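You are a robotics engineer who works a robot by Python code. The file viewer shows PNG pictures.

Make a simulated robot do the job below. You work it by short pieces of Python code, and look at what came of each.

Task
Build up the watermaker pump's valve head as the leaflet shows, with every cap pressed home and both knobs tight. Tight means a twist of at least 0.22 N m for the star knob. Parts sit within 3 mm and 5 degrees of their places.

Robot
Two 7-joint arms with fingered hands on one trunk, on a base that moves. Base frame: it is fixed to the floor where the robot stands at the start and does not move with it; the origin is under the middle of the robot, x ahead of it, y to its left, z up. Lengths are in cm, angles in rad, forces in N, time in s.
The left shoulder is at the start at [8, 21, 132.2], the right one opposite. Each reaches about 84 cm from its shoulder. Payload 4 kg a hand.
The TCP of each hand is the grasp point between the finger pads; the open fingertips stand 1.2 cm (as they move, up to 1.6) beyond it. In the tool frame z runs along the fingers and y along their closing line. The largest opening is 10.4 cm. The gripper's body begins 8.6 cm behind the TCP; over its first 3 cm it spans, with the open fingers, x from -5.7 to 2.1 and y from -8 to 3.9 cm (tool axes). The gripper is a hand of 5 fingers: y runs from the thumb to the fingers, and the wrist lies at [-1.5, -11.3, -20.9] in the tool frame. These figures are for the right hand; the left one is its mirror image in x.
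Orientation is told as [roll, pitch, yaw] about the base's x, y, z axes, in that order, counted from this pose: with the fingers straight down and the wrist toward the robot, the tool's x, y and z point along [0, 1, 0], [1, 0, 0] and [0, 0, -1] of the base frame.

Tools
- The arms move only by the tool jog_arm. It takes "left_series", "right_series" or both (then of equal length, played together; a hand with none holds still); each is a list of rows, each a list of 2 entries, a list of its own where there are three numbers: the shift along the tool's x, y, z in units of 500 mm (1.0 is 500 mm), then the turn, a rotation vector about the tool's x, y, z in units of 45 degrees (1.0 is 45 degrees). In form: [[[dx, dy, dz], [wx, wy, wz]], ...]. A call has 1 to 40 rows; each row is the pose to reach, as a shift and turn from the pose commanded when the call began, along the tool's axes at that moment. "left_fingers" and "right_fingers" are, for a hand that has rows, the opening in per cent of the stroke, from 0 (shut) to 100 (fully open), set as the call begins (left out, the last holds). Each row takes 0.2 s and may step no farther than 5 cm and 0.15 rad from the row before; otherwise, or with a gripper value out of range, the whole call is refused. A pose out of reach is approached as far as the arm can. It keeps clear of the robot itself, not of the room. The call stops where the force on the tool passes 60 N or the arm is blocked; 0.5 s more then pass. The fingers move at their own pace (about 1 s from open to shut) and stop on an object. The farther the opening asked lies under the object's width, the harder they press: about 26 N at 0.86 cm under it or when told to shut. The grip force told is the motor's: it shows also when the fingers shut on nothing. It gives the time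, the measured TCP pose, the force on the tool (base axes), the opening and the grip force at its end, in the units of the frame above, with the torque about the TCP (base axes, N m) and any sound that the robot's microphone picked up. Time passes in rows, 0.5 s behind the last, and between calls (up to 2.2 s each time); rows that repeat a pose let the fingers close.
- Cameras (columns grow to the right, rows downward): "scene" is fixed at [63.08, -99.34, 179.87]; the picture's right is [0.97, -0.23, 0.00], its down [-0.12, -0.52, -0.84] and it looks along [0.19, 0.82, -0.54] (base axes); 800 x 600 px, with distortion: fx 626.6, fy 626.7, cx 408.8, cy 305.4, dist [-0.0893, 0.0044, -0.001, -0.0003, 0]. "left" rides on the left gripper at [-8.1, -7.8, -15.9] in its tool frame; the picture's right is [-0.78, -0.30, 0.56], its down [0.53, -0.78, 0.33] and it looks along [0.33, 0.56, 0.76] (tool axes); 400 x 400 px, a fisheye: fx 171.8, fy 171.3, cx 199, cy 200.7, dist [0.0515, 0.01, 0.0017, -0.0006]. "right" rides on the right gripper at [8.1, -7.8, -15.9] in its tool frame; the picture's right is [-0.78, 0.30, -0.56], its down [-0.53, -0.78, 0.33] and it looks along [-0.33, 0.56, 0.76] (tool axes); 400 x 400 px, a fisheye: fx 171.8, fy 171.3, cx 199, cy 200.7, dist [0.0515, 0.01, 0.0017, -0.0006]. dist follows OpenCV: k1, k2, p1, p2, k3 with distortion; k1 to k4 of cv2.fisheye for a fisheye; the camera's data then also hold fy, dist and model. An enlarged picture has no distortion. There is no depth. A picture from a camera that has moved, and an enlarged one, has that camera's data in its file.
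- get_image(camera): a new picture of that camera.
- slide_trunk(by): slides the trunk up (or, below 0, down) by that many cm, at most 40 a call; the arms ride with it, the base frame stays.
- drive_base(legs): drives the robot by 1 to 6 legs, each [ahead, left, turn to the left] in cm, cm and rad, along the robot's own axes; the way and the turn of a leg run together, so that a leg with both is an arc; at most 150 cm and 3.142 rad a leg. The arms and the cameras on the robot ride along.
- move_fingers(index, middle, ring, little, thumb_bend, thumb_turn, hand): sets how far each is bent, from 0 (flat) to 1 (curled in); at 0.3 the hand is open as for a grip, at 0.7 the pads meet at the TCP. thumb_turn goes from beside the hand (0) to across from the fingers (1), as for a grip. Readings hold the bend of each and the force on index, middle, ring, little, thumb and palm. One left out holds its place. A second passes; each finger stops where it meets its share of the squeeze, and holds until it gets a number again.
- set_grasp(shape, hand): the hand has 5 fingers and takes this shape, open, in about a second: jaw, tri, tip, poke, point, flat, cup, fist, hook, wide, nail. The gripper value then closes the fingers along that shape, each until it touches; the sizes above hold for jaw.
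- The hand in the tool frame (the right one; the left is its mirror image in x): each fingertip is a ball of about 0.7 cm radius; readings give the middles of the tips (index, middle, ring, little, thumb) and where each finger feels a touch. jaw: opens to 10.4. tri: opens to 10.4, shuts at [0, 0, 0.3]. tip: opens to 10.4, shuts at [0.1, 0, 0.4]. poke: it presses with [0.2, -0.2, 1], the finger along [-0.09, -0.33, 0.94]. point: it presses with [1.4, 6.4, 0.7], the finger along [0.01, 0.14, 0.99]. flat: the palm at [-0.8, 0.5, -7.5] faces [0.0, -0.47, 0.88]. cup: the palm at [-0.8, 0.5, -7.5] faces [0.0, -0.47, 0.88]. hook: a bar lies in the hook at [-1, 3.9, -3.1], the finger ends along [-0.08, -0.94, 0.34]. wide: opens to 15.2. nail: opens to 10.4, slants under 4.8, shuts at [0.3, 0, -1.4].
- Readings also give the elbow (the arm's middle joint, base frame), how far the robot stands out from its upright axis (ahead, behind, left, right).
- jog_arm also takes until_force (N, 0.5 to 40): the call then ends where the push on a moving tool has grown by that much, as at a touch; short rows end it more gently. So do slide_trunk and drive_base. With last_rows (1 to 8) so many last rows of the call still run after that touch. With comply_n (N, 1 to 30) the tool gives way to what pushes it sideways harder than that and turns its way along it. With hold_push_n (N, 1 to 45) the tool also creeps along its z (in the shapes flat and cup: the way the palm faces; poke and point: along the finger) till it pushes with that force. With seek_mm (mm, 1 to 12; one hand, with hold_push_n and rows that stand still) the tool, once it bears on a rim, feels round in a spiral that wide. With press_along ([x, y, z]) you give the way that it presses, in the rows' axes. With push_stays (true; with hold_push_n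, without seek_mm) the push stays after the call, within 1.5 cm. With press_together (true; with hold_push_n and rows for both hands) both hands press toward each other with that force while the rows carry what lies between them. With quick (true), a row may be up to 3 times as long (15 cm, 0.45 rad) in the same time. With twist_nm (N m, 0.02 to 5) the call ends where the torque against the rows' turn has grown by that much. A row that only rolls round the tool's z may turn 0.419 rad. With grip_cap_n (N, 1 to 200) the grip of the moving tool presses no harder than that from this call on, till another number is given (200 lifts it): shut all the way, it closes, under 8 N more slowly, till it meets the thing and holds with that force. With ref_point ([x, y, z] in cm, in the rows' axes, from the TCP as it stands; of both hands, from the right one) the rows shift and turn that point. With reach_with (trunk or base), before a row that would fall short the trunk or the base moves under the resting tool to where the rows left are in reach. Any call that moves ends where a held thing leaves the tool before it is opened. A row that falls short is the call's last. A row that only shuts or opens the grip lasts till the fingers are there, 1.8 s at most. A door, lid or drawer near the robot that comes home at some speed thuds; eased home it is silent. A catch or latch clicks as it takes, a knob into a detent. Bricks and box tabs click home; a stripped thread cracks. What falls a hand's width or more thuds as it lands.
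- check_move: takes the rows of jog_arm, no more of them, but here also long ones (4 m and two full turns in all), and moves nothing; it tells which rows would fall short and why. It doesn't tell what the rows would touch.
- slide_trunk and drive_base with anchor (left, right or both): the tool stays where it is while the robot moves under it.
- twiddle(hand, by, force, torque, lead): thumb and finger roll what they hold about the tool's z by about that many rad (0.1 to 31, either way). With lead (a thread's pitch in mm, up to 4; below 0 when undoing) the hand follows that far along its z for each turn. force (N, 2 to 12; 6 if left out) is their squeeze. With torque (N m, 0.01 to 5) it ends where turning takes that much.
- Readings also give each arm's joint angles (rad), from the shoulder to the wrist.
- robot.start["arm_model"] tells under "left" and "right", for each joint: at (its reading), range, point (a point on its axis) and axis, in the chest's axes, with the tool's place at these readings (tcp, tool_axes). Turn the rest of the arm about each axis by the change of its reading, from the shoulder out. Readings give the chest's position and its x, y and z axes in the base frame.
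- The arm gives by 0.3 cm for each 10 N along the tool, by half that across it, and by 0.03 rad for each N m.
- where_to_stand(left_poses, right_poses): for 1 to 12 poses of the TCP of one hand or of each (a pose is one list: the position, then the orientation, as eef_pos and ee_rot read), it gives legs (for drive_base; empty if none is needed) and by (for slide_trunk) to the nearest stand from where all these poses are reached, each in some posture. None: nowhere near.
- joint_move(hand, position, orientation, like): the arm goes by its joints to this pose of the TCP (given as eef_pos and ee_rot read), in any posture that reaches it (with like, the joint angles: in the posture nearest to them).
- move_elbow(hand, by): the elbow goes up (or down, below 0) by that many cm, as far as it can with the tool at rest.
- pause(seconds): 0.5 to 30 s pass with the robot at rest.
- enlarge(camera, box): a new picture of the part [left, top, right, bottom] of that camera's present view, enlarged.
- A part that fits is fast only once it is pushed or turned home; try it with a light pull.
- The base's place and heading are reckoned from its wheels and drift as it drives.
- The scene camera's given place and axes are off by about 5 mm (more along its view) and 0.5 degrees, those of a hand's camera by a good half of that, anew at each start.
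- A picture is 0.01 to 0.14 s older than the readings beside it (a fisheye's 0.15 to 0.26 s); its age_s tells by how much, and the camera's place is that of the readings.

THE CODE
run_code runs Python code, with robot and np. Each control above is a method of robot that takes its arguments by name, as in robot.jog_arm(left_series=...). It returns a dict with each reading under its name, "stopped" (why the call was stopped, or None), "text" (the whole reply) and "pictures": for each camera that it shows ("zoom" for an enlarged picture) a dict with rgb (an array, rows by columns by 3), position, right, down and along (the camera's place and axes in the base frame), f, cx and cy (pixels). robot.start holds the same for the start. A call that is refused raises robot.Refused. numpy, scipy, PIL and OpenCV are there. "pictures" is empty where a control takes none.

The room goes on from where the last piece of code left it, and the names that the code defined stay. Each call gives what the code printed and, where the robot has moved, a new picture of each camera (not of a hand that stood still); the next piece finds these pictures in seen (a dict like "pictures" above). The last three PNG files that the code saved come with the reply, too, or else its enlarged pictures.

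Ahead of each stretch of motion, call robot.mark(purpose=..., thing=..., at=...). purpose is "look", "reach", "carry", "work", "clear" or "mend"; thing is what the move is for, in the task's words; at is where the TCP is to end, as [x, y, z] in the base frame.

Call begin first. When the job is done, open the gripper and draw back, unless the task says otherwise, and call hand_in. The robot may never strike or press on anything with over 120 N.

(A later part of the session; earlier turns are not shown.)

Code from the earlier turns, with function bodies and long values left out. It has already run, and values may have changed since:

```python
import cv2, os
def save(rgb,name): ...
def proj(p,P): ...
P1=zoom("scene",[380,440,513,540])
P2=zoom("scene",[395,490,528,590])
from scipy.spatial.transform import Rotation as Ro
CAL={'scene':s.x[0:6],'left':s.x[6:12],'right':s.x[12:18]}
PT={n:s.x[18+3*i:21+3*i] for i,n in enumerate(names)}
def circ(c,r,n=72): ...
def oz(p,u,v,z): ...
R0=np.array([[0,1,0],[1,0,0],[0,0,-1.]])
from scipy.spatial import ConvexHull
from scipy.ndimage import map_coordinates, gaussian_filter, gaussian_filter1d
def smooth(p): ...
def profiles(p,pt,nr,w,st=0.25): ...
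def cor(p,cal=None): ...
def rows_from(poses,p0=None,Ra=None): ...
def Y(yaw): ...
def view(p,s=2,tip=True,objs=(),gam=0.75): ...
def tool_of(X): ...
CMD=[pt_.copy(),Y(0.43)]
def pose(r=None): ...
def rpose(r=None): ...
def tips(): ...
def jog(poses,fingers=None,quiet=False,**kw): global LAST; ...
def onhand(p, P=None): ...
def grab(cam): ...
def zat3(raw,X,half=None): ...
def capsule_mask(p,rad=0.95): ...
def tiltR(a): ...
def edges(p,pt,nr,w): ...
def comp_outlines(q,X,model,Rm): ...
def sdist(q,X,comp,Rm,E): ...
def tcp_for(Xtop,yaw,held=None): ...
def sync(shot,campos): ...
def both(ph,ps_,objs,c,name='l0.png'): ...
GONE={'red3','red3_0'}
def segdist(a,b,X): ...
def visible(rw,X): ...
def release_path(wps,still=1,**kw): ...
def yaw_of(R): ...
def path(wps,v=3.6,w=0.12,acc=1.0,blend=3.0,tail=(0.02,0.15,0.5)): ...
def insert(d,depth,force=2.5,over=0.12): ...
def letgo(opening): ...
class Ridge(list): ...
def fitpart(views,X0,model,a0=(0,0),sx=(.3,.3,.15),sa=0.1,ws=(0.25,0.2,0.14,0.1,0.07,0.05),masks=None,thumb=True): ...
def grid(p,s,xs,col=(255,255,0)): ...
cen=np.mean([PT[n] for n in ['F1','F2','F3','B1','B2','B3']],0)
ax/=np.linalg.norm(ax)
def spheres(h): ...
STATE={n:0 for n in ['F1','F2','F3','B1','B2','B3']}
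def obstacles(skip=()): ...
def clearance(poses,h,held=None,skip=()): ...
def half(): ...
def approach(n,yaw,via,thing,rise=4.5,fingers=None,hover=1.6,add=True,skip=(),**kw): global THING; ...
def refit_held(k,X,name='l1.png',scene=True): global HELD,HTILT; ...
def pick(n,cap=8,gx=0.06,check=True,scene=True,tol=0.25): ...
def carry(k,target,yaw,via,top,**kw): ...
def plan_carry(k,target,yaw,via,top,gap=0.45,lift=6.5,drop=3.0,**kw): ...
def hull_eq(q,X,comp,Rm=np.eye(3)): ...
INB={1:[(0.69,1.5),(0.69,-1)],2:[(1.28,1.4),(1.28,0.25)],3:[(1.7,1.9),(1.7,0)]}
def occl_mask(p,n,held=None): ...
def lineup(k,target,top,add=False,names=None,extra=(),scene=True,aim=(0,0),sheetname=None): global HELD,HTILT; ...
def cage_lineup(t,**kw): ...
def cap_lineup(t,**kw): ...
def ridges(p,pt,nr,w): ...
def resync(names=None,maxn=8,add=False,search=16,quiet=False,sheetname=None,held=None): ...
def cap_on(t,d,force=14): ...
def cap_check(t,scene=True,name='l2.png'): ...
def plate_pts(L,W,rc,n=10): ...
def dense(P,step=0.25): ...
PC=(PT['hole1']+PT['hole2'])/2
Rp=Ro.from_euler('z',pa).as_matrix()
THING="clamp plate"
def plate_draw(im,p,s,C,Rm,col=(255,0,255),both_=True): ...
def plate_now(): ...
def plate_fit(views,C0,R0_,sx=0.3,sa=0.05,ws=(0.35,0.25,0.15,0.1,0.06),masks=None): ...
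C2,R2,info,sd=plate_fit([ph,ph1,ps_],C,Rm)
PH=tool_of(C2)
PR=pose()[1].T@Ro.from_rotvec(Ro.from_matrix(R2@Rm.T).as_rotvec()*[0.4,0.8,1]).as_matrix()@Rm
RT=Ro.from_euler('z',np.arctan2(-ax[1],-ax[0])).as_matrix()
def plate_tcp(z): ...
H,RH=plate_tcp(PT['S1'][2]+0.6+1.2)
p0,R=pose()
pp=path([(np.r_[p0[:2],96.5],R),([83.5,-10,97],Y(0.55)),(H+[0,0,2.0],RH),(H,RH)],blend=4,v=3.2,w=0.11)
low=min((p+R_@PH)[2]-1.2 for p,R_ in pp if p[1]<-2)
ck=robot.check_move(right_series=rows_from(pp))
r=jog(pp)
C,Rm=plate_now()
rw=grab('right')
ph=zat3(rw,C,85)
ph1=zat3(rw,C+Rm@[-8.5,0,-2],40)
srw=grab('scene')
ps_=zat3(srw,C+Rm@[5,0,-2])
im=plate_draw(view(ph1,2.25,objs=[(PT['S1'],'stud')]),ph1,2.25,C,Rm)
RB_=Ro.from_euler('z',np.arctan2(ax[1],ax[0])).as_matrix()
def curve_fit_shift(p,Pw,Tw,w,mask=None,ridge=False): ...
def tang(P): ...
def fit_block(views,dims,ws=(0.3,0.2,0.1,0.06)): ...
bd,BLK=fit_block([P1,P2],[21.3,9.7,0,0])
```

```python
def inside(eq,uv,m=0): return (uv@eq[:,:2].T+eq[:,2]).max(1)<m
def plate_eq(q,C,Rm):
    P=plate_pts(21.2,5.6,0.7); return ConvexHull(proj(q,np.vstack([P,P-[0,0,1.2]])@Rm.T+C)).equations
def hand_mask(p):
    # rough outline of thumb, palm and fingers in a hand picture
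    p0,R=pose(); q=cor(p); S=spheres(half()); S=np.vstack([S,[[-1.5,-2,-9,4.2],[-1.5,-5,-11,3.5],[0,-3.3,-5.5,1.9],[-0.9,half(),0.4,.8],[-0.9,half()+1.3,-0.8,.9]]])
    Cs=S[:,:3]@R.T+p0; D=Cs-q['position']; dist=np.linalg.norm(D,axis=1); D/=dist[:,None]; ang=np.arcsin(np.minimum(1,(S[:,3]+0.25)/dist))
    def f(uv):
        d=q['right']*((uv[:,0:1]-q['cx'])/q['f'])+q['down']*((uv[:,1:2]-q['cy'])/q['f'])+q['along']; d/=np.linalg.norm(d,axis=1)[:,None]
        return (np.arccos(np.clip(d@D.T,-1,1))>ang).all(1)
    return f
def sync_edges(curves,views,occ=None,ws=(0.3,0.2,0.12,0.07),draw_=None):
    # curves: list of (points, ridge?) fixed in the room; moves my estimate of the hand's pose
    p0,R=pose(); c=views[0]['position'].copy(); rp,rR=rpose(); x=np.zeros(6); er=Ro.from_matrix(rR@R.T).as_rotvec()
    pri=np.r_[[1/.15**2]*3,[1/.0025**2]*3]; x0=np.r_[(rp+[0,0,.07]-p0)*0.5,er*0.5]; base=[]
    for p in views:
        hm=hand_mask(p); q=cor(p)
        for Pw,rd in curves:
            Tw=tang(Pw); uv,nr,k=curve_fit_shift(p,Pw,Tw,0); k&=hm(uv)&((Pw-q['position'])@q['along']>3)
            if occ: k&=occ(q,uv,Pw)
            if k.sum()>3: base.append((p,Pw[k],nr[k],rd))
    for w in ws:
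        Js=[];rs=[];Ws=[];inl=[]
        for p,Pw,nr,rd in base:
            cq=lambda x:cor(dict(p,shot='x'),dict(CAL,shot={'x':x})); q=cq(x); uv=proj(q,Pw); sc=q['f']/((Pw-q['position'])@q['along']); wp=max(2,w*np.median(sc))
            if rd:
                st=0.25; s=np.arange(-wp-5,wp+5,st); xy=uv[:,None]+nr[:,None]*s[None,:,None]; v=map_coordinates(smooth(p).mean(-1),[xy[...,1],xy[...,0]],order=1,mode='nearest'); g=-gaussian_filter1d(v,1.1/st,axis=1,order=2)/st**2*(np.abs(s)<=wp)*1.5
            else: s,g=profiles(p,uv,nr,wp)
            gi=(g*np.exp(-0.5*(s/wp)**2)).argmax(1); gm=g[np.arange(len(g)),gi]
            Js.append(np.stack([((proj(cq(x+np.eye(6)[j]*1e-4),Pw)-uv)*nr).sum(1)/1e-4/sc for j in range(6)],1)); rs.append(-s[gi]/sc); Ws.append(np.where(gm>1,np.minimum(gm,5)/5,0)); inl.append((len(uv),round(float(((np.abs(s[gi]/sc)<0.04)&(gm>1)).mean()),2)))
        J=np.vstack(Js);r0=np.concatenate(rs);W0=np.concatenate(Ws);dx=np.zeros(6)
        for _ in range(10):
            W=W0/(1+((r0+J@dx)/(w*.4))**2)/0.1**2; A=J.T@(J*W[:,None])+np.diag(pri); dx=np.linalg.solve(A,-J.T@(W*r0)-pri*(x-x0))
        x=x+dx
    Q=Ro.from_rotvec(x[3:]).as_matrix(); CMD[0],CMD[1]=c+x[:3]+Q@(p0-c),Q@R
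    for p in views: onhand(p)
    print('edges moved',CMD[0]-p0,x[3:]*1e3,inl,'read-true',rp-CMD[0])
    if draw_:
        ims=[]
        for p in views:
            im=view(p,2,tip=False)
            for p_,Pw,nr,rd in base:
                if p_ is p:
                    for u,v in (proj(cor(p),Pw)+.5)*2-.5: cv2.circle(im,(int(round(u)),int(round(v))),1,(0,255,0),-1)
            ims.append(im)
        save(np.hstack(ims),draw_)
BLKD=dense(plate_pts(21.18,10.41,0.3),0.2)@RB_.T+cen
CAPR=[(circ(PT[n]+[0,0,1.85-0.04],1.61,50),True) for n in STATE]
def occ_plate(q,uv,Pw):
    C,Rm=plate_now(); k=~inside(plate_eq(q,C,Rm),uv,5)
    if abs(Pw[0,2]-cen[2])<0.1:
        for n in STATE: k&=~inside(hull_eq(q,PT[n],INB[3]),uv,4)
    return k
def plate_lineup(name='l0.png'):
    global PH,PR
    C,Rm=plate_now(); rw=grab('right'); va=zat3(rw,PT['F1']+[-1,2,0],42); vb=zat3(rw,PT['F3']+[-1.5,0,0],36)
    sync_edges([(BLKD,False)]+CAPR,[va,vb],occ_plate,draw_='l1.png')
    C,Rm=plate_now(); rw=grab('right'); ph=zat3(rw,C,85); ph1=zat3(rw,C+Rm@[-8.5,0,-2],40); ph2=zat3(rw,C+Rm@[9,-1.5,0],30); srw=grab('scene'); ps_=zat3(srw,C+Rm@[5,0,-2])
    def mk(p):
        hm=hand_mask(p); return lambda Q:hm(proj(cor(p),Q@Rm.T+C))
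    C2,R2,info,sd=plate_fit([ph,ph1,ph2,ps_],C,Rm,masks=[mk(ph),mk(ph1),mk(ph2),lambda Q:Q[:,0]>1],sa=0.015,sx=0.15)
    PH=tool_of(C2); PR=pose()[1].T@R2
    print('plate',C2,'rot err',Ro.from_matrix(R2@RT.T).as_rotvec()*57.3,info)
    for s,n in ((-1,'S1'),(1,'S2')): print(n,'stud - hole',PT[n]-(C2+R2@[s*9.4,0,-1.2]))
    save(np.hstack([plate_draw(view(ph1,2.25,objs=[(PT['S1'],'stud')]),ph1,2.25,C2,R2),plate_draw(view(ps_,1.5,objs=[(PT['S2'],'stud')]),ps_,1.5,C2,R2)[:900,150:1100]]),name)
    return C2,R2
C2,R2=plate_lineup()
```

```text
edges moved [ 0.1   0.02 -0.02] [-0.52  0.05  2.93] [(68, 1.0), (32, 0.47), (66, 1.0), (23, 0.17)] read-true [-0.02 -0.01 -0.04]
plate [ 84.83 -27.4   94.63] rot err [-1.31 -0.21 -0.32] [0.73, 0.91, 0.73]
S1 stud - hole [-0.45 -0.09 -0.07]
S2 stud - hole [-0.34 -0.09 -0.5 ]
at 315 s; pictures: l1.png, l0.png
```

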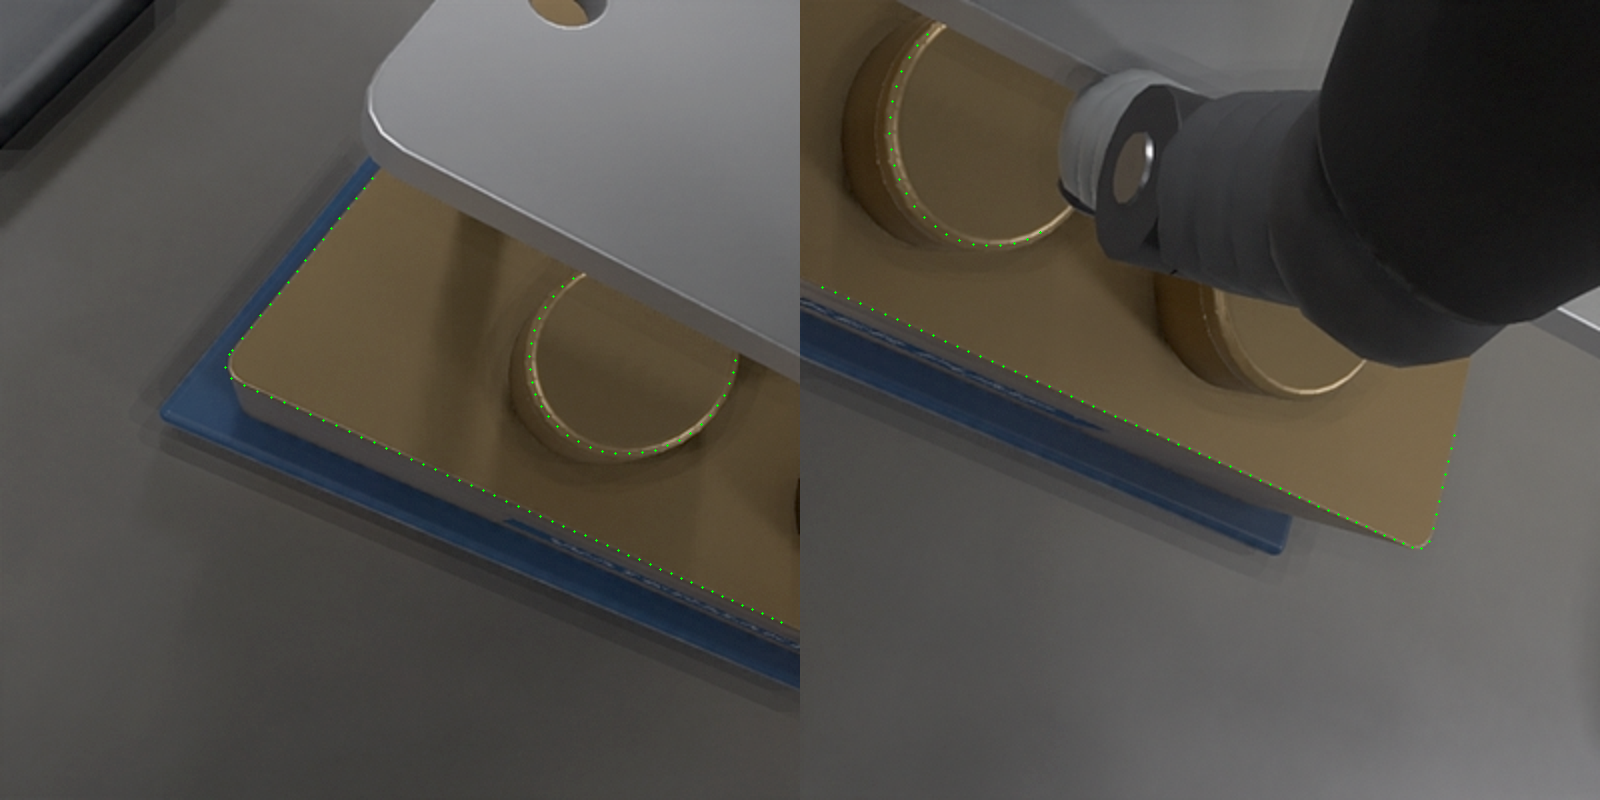

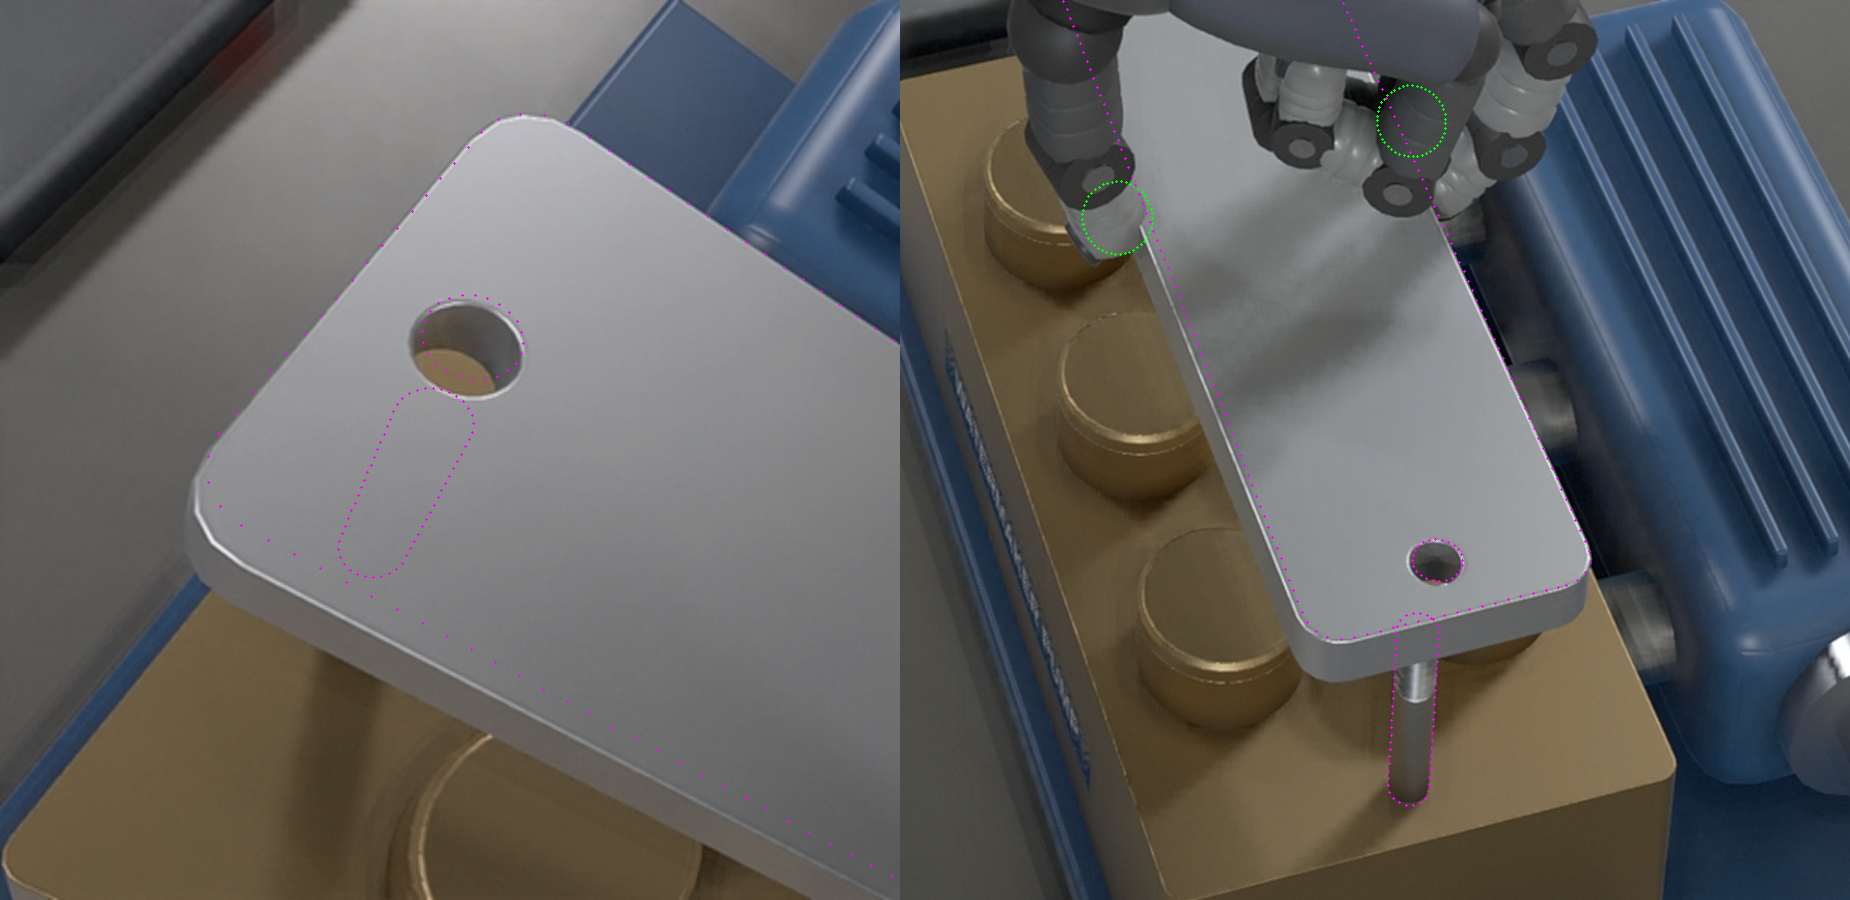

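```python
def plate_fit(views,C0,R0_,sx=0.15,sa=0.015,ws=(0.16,0.12,0.09,0.06,0.05),masks=None):
    out=dense(plate_pts(21.2,5.6,0.7),0.2); holes=[circ([s*9.4,0,0],0.5,40) for s in (1,-1)]
    parts=[out,out-[0,0,1.2]]+holes; P=np.vstack(parts); T=np.vstack([tang(a) for a in parts]); N=np.stack([T[:,1],-T[:,0],0*T[:,0]],1)
    typ=np.concatenate([[i]*len(a) for i,a in enumerate(parts)]); x=np.zeros(8); pri=np.r_[[1/sx**2]*3,[1/sa**2]*3,1/.04**2,1/.04**2]
    def tr(x,k): return (P[k]+N[k]*np.where(typ[k]<2,x[6],x[7])[:,None])@(Ro.from_rotvec(x[3:6]).as_matrix()@R0_).T+C0+x[:3]
    al=np.ones(len(P),bool)
    for w in ws:
        Js=[];rs=[];Ws=[];info=[]
        for i,p in enumerate(views):
            q=cor(p); Xw=tr(x,al); facing=((q['position']-Xw)*(N@R0_.T)).sum(1)>2
            uv=proj(q,Xw); t2=proj(q,Xw+0.01*T@R0_.T)-uv; t2/=np.linalg.norm(t2,axis=1)[:,None]; nr=np.stack([t2[:,1],-t2[:,0]],1)
            H,W=p['rgb'].shape[:2]; k=(uv[:,0]>8)&(uv[:,0]<W-8)&(uv[:,1]>8)&(uv[:,1]<H-8)&((Xw-q['position'])@q['along']>1)&((typ!=1)|facing)
            if masks and masks[i]: k&=masks[i](P)
            if k.sum()<5: info.append(None); continue
            sc=q['f']/((Xw[k]-q['position'])@q['along']); wp=max(2,w*np.median(sc)); s,g=profiles(p,uv[k],nr[k],wp); gi=(g*np.exp(-0.5*(s/wp)**2)).argmax(1); gm=g[np.arange(len(g)),gi]
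            J=np.stack([((proj(q,tr(x+np.eye(8)[j]*1e-3,k))-uv[k])*nr[k]).sum(1)/1e-3/sc for j in range(8)],1)
            Js.append(J); rs.append(-s[gi]/sc); Ws.append(np.where((gm>1)&(gi>0)&(gi<len(s)-1),np.minimum(gm,5)/5,0)); info.append(round(float(((np.abs(s[gi]/sc)<0.04)&(gm>1)).mean()),2))
        J=np.vstack(Js); r0=np.concatenate(rs); W0=np.concatenate(Ws); dx=np.zeros(8)
        for _ in range(10):
            W=W0/(1+((r0+J@dx)/(w*0.5))**2)/0.08**2; A=J.T@(J*W[:,None])+np.diag(pri); dx=np.linalg.solve(A,-J.T@(W*r0)-pri*x)
        x=x+dx
    info.append(x[6:].round(3))
    return C0+x[:3],Ro.from_rotvec(x[3:6]).as_matrix()@R0_,info,np.sqrt(np.diag(np.linalg.inv(A)))
PH=RH.T@(np.r_[cen[:2],PT['S1'][2]+1.8]-H); PR=RH.T@RT; print(PH)
C2,R2=plate_lineup()
```

```text
[-0.22 -0.01  0.08]
edges moved [-0.   -0.    0.01] [-0.14  0.21  0.29] [(69, 1.0), (32, 0.47), (68, 1.0), (23, 0.39)] read-true [-0.02 -0.01 -0.05]
plate [ 84.59 -27.53  94.96] rot err [-0.39 -0.23  0.56] [0.96, 1.0, None, 1.0, array([ 0.07, -0.02])]
S1 stud - hole [-0.06  0.03 -0.55]
S2 stud - hole [-0.24  0.02 -0.68]
at 315 s; pictures: l1.png, l0.png
```

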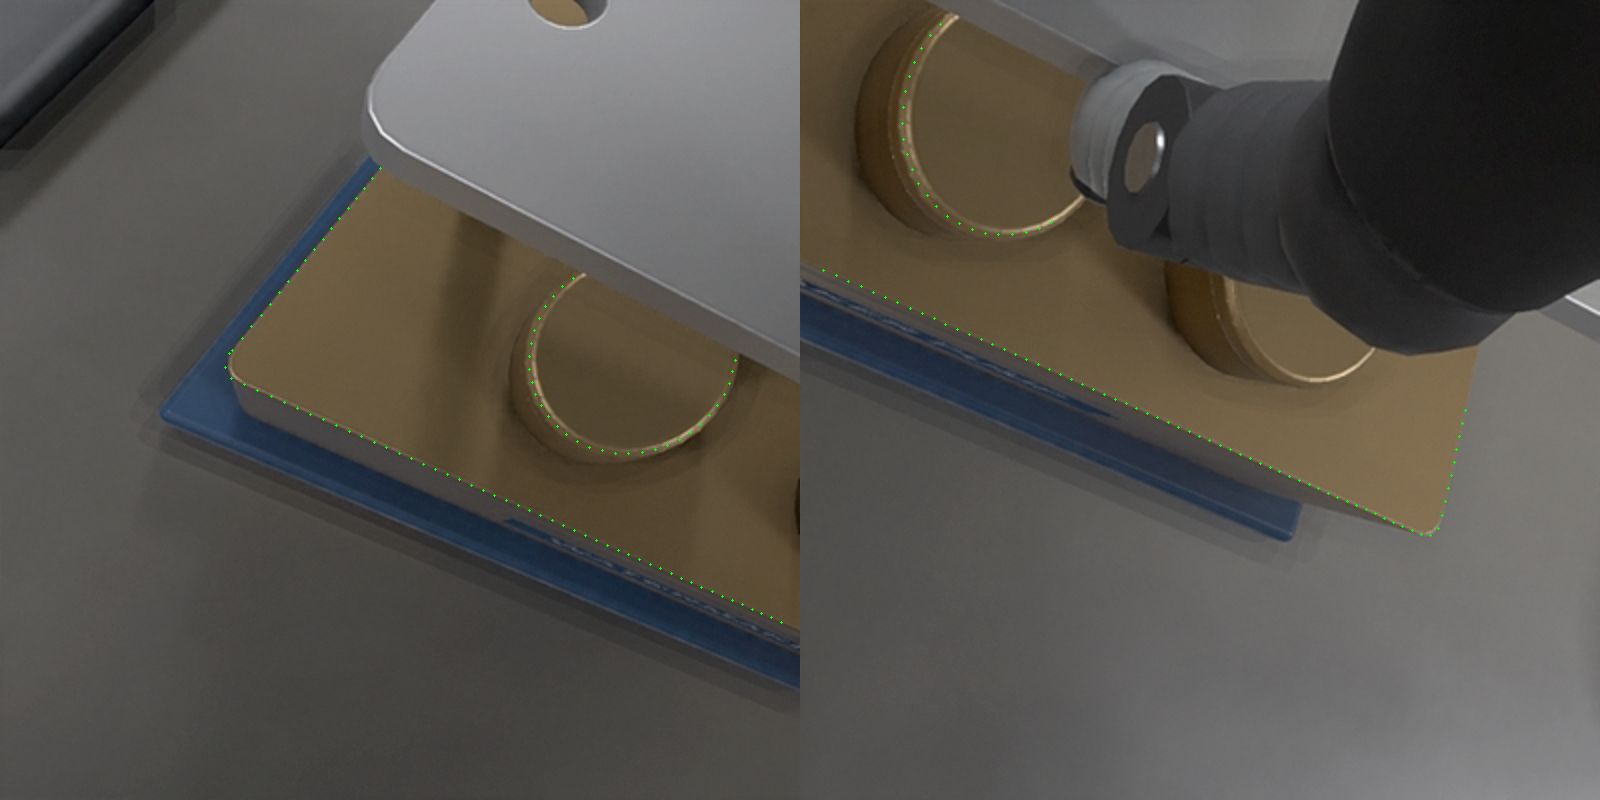

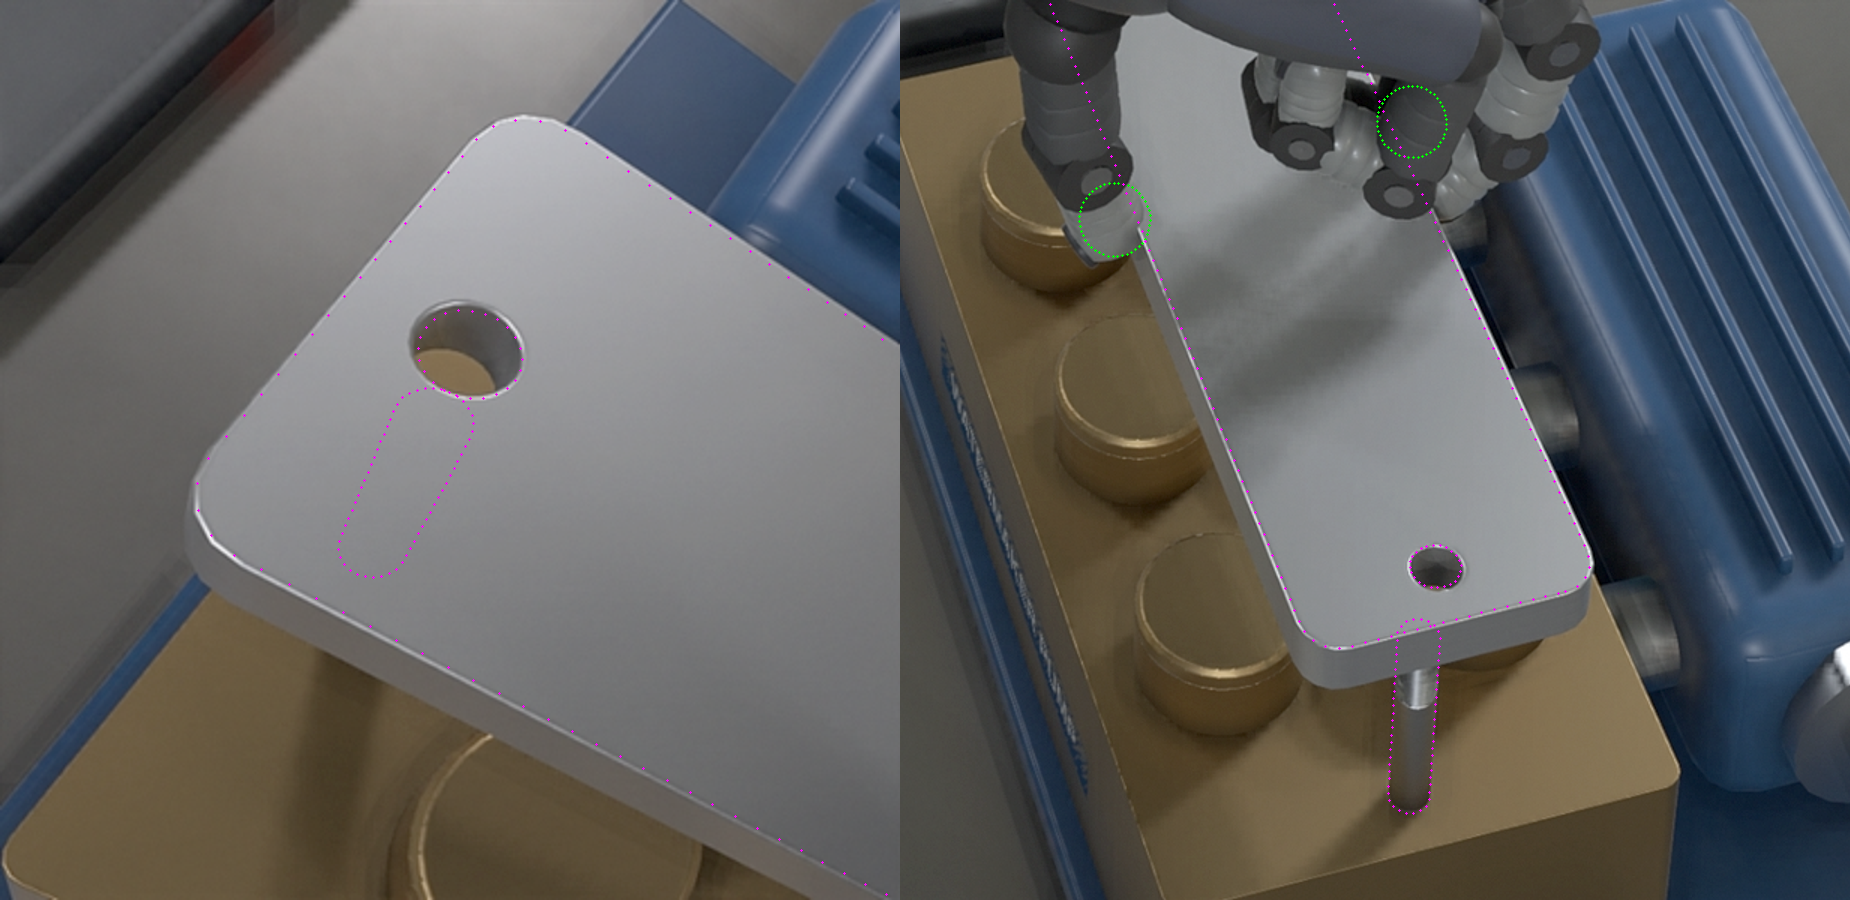

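```python
p0,R=pose()
Q=Ro.from_rotvec(np.radians([0.39,0.2,-0.46])).as_matrix(); Rn=Q@R
Cn=C2+np.array([-0.172,0.02,0]); tcp=lambda dz:(Cn-[0,0,dz]-Rn@PH,Rn)
tot=C2[2]-1.2-(cen[2]+1.85); print(tot)
pp=[tcp(z) for z in (0.05,0.2,0.42,0.64,0.86,1.1,1.45,1.9,2.35,2.8,3.15,3.4,3.6,3.75,3.9)]
r=jog(pp,until_force=3.5); print(r['right_fingertips'])
print('went',p0[2]-rpose()[0][2])
C,Rm=plate_now(); rw=grab('right'); ph1=zat3(rw,C+Rm@[-7.5,0,-1],45); ps_=zat3(grab('scene'),C+Rm@[5,0,-1])
save(np.hstack([plate_draw(view(ph1,2.25,objs=[(PT['S1'],'stud')]),ph1,2.25,C,Rm),plate_draw(view(ps_,1.5,objs=[(PT['S2'],'stud')]),ps_,1.5,C,Rm)[:900,150:1100]]),'l0.png')
```

```text
3.6042936706336235
t 316.2 pos [ 84.43 -27.19  94.22] rot [0.006, 0.01, 0.053] F [0.4, -1.1, -3.2] T [0.0, 0.06, 0.01] w 4.62 g 26.5 ff [12.6, 12.6, 0.0, 0.0, 25.1, 0.1] stopped: stopped in row 6 (right hand): the force on the tool changed by as much as was asked; the commanded pose now lies on the row's line, as far along as the tool got
  > right joints allow a turn about the tool's z of: [2.094, -3.142]
  > stopped in row 6 (right hand): the force on the tool changed by as much as was asked; the commanded pose now lies on the row's line, as far along as the tool got
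   read-cmd [0. 0. 0.]
[[0.91, 3.34, 0.4], [-0.9, 3.2, 0.38], [-2.53, -0.4, -6.52], [-3.65, -0.54, -7.04], [0.06, -3.22, 0.31]]
went 0.7231776121301294
at 316 s; pictures: scene, right, l0.png
```

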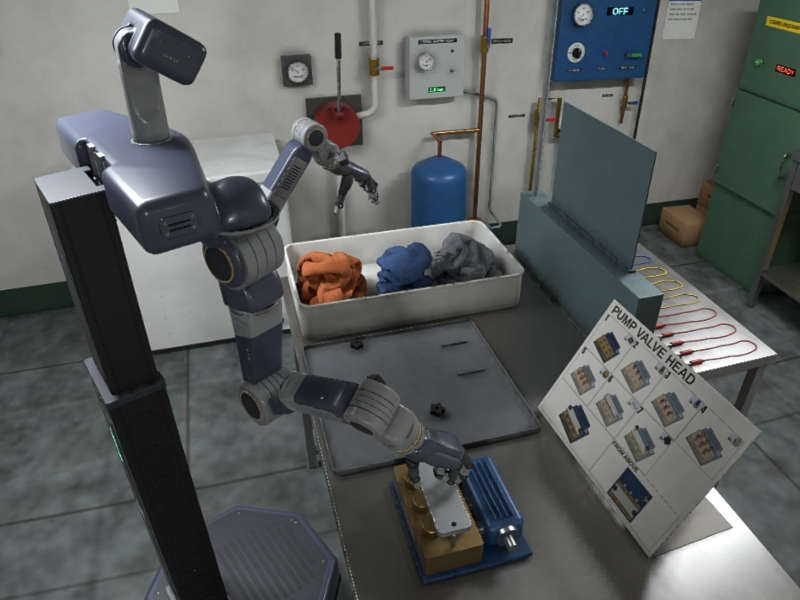

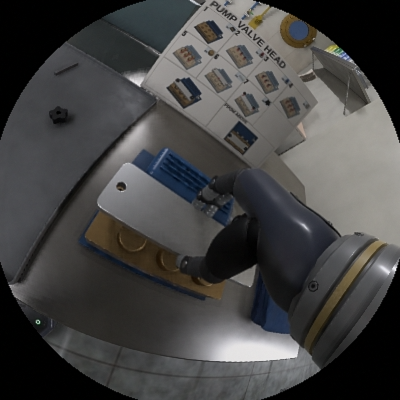

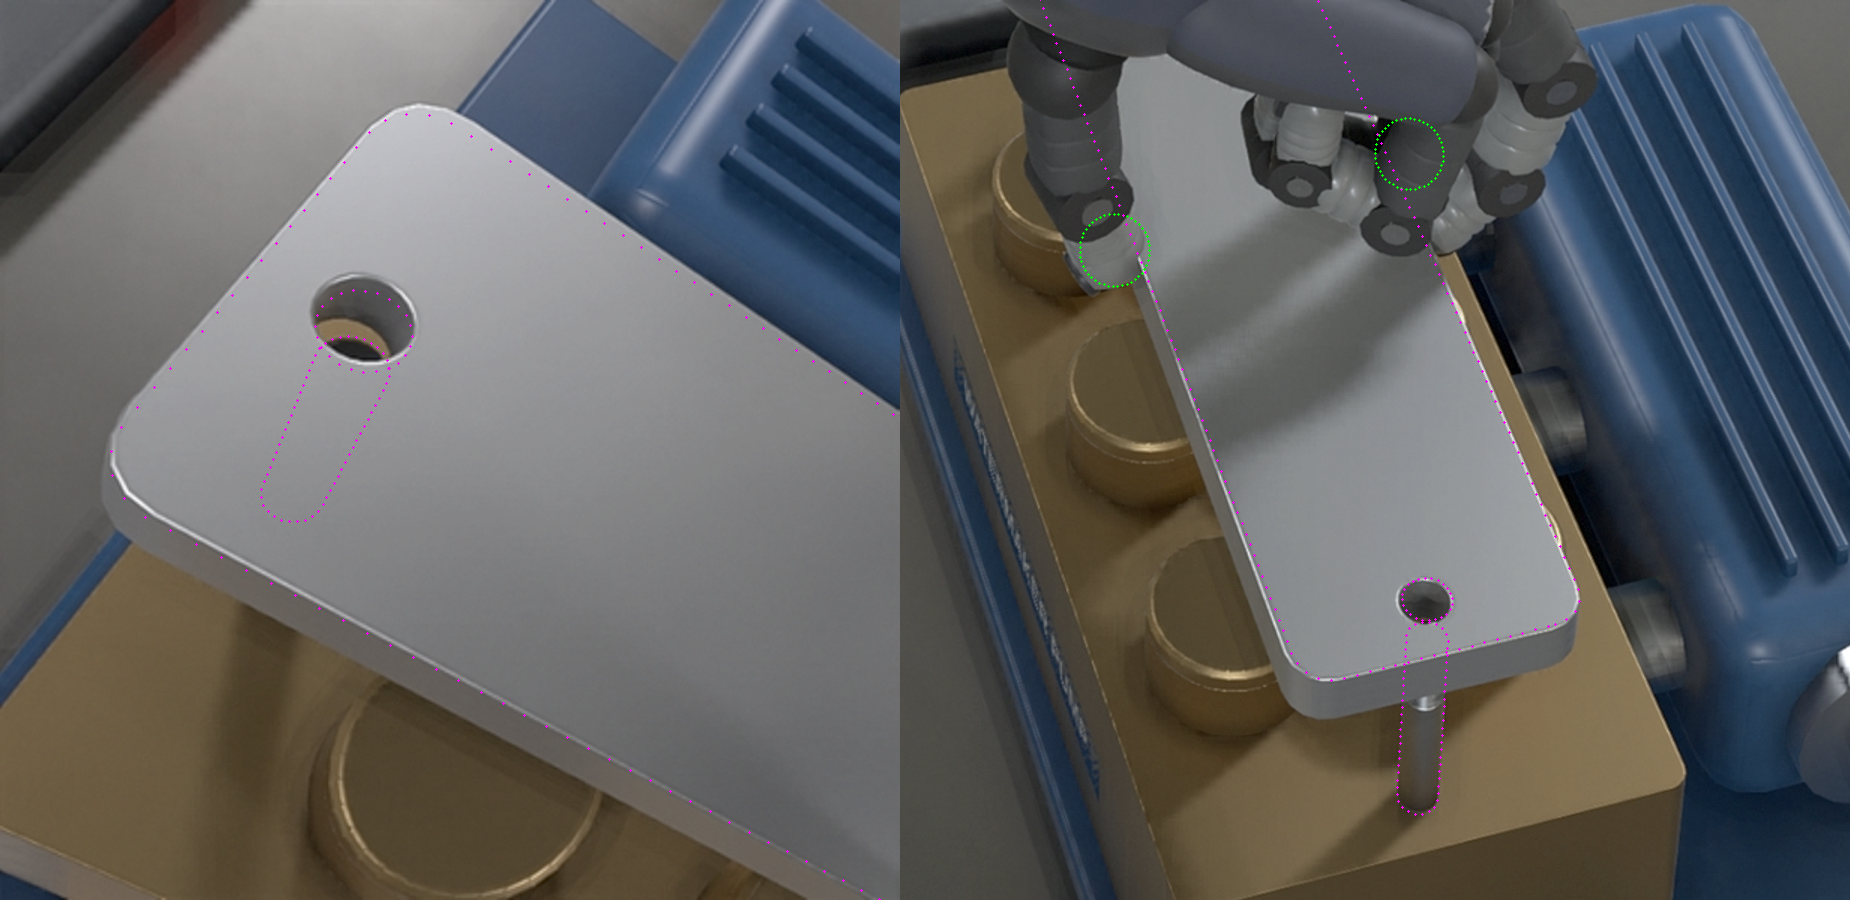

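```python
import inspect
print(pose(), PH, PR)
```

```text
(array([ 84.43, -27.19,  94.22]), array([[-0.05,  1.  , -0.01],
       [ 1.  ,  0.05,  0.01],
       [ 0.01, -0.01, -1.  ]])) [-0.3  -0.07 -0.01] [[-1.    0.    0.  ]
 [ 0.    1.   -0.02]
 [-0.   -0.02 -1.  ]]
at 316 s; pictures: none, as the robot has not moved
```

```python
np.set_printoptions(precision=3,suppress=True)
C2,R2=plate_lineup()
print(pose())
```

```text
edges moved [ 0.005 -0.025  0.035] [-0.355 -0.231 -0.514] [(66, 1.0), (28, 0.54), (66, 1.0), (18, 0.22)] read-true [-0.005  0.025 -0.035]
plate [ 84.377 -27.505  94.278] rot err [ 0.327 -0.381 -0.367] [0.91, 1.0, None, 1.0, array([ 0.062, -0.018])]
S1 stud - hole [-0.004 -0.016  0.009]
S2 stud - hole [ 0.115 -0.011  0.119]
(array([ 84.435, -27.215,  94.255]), array([[-0.052,  0.999, -0.01 ],
       [ 0.999,  0.052,  0.005],
       [ 0.006, -0.01 , -1.   ]]))
at 316 s; pictures: l1.png, l0.png
```

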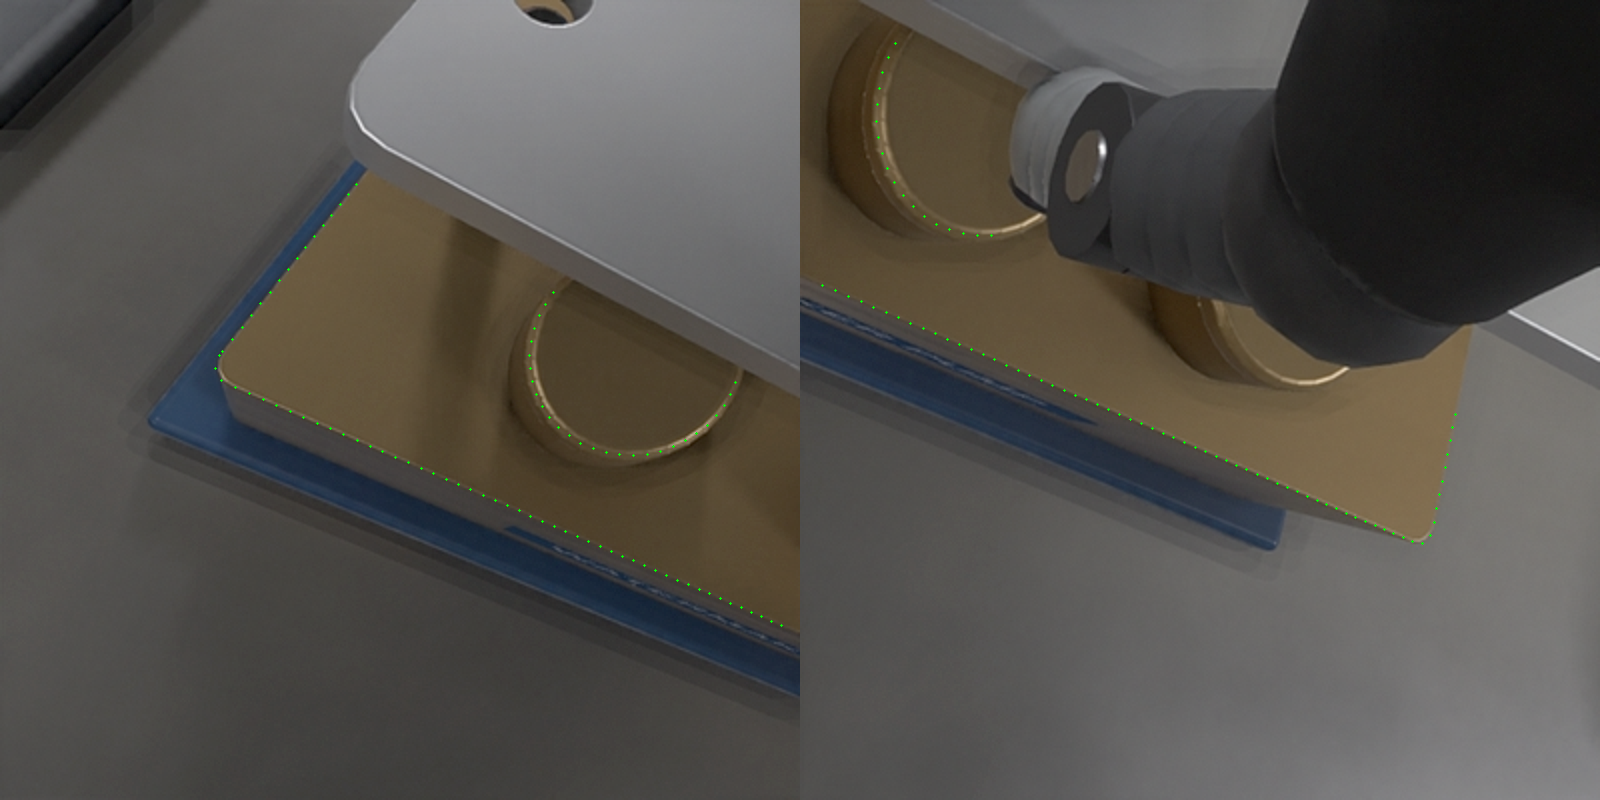

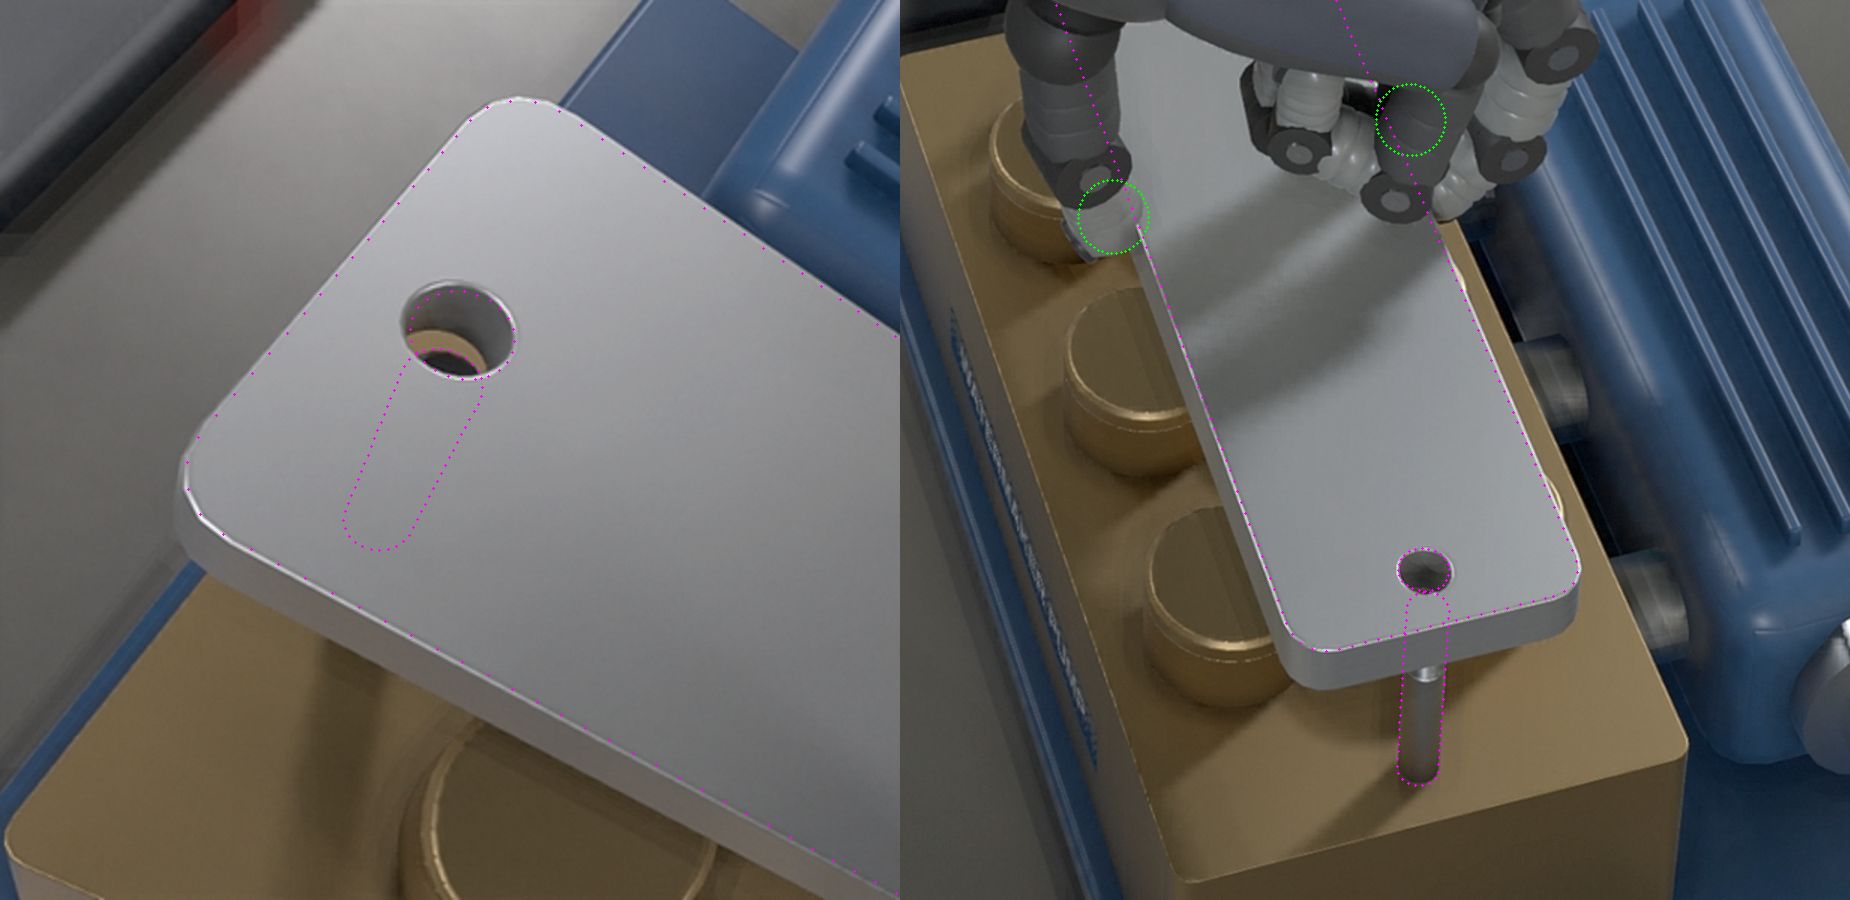

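```python
rw=grab('right'); srw=grab('scene')
h1=zat3(rw,PT['S1']+[0,0,0.6],12); h2=zat3(srw,PT['S2']+[0,0,0],22)
def dots(im,p,s,X,col):
    for u,v in (proj(cor(p),X)+.5)*s-.5: cv2.circle(im,(int(round(u)),int(round(v))),1,col,-1)
ims=[]
for p,n,sg in ((h1,'S1',-1),(h2,'S2',1)):
    s=900/p['rgb'].shape[0]
    im=view(p,s,tip=False)
    for dz in (0,-1.2): dots(im,p,s,circ([sg*9.4,0,dz],0.5,50)@R2.T+C2,(255,0,255))
    dots(im,p,s,circ(PT[n],0.4,40),(0,255,0))
    ims.append(im)
save(np.hstack(ims),'h.png')
r=robot.pause(seconds=0.5) if False else None
print(cor(h1)['position'],cor(h2)['position'])
```

```text
[ 76.759 -19.85  109.879] [ 63.053 -98.53  179.254]
at 316 s; pictures: none, as the robot has not moved
```

View h.png

```text
The path h.png is not an absolute path, it should start with `/`. Maybe you meant /h.png?
```

```python
print([i.shape for i in ims])
import os; print(os.getcwd(), os.path.exists('h.png'))
save(np.hstack(ims),'l0.png')
```

```text
[(900, 900, 3), (900, 1196, 3)]
/workdir/runs/start0 True
at 316 s; pictures: none, as the robot has not moved
```

View /workdir/runs/start0/h.png

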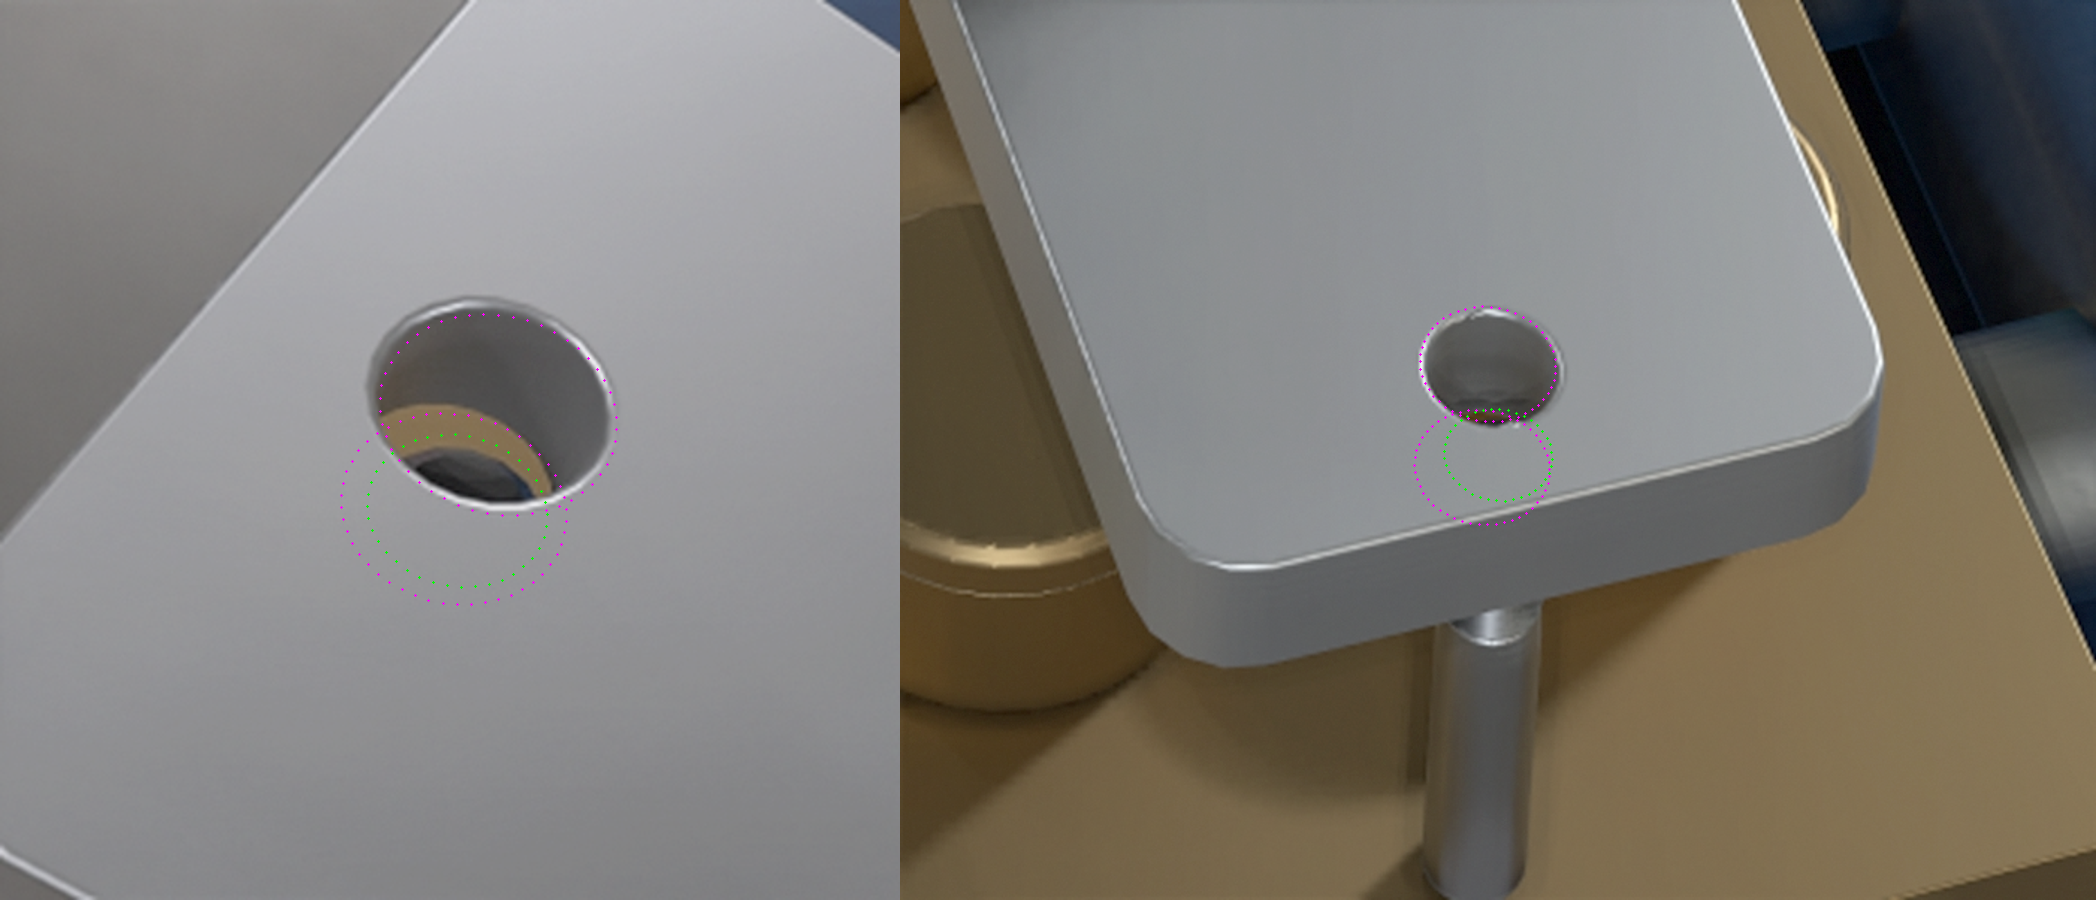

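```python
p,R=pose(); C,Rm=plate_now()
dR=Ro.from_rotvec([-0.003,0.004,0.0098]).as_matrix()
R1=dR@R; p1=C+dR@(p-C)+[0.015,-0.01,0.0]
tgt=p1+[0,0,91.35-C[2]]
robot.mark(purpose='carry',thing='clamp plate',at=[float(v) for v in tgt])
poses=[(p1+[0,0,0.03],R1),(p1+[0,0,0.03],R1)]
for d in (0.08,0.22,0.4,0.65,0.95,1.3,1.7,2.1,2.45,2.7,2.85,2.97,3.07,3.15): poses.append((p1-[0,0,d],R1))
r=jog(poses,until_force=6)
print(tgt)
```

```text
t 320.1 pos [ 84.38 -27.13  91.4 ] rot [0.003, 0.009, 0.055] F [-0.2, -1.1, -1.8] T [-0.04, -0.04, -0.02] w 4.62 g 26.6 ff [12.4, 13.0, 0.1, 0.1, 25.5, 0.0] stopped: stopped in row 16 (right hand): the force on the tool changed by as much as was asked; the commanded pose now lies on the row's line, as far along as the tool got
  > right joints allow a turn about the tool's z of: [2.269, -3.142]
  > stopped in row 16 (right hand): the force on the tool changed by as much as was asked; the commanded pose now lies on the row's line, as far along as the tool got
   read-cmd [0. 0. 0.]
[ 84.448 -27.224  91.326]
at 320 s; pictures: scene, right
```

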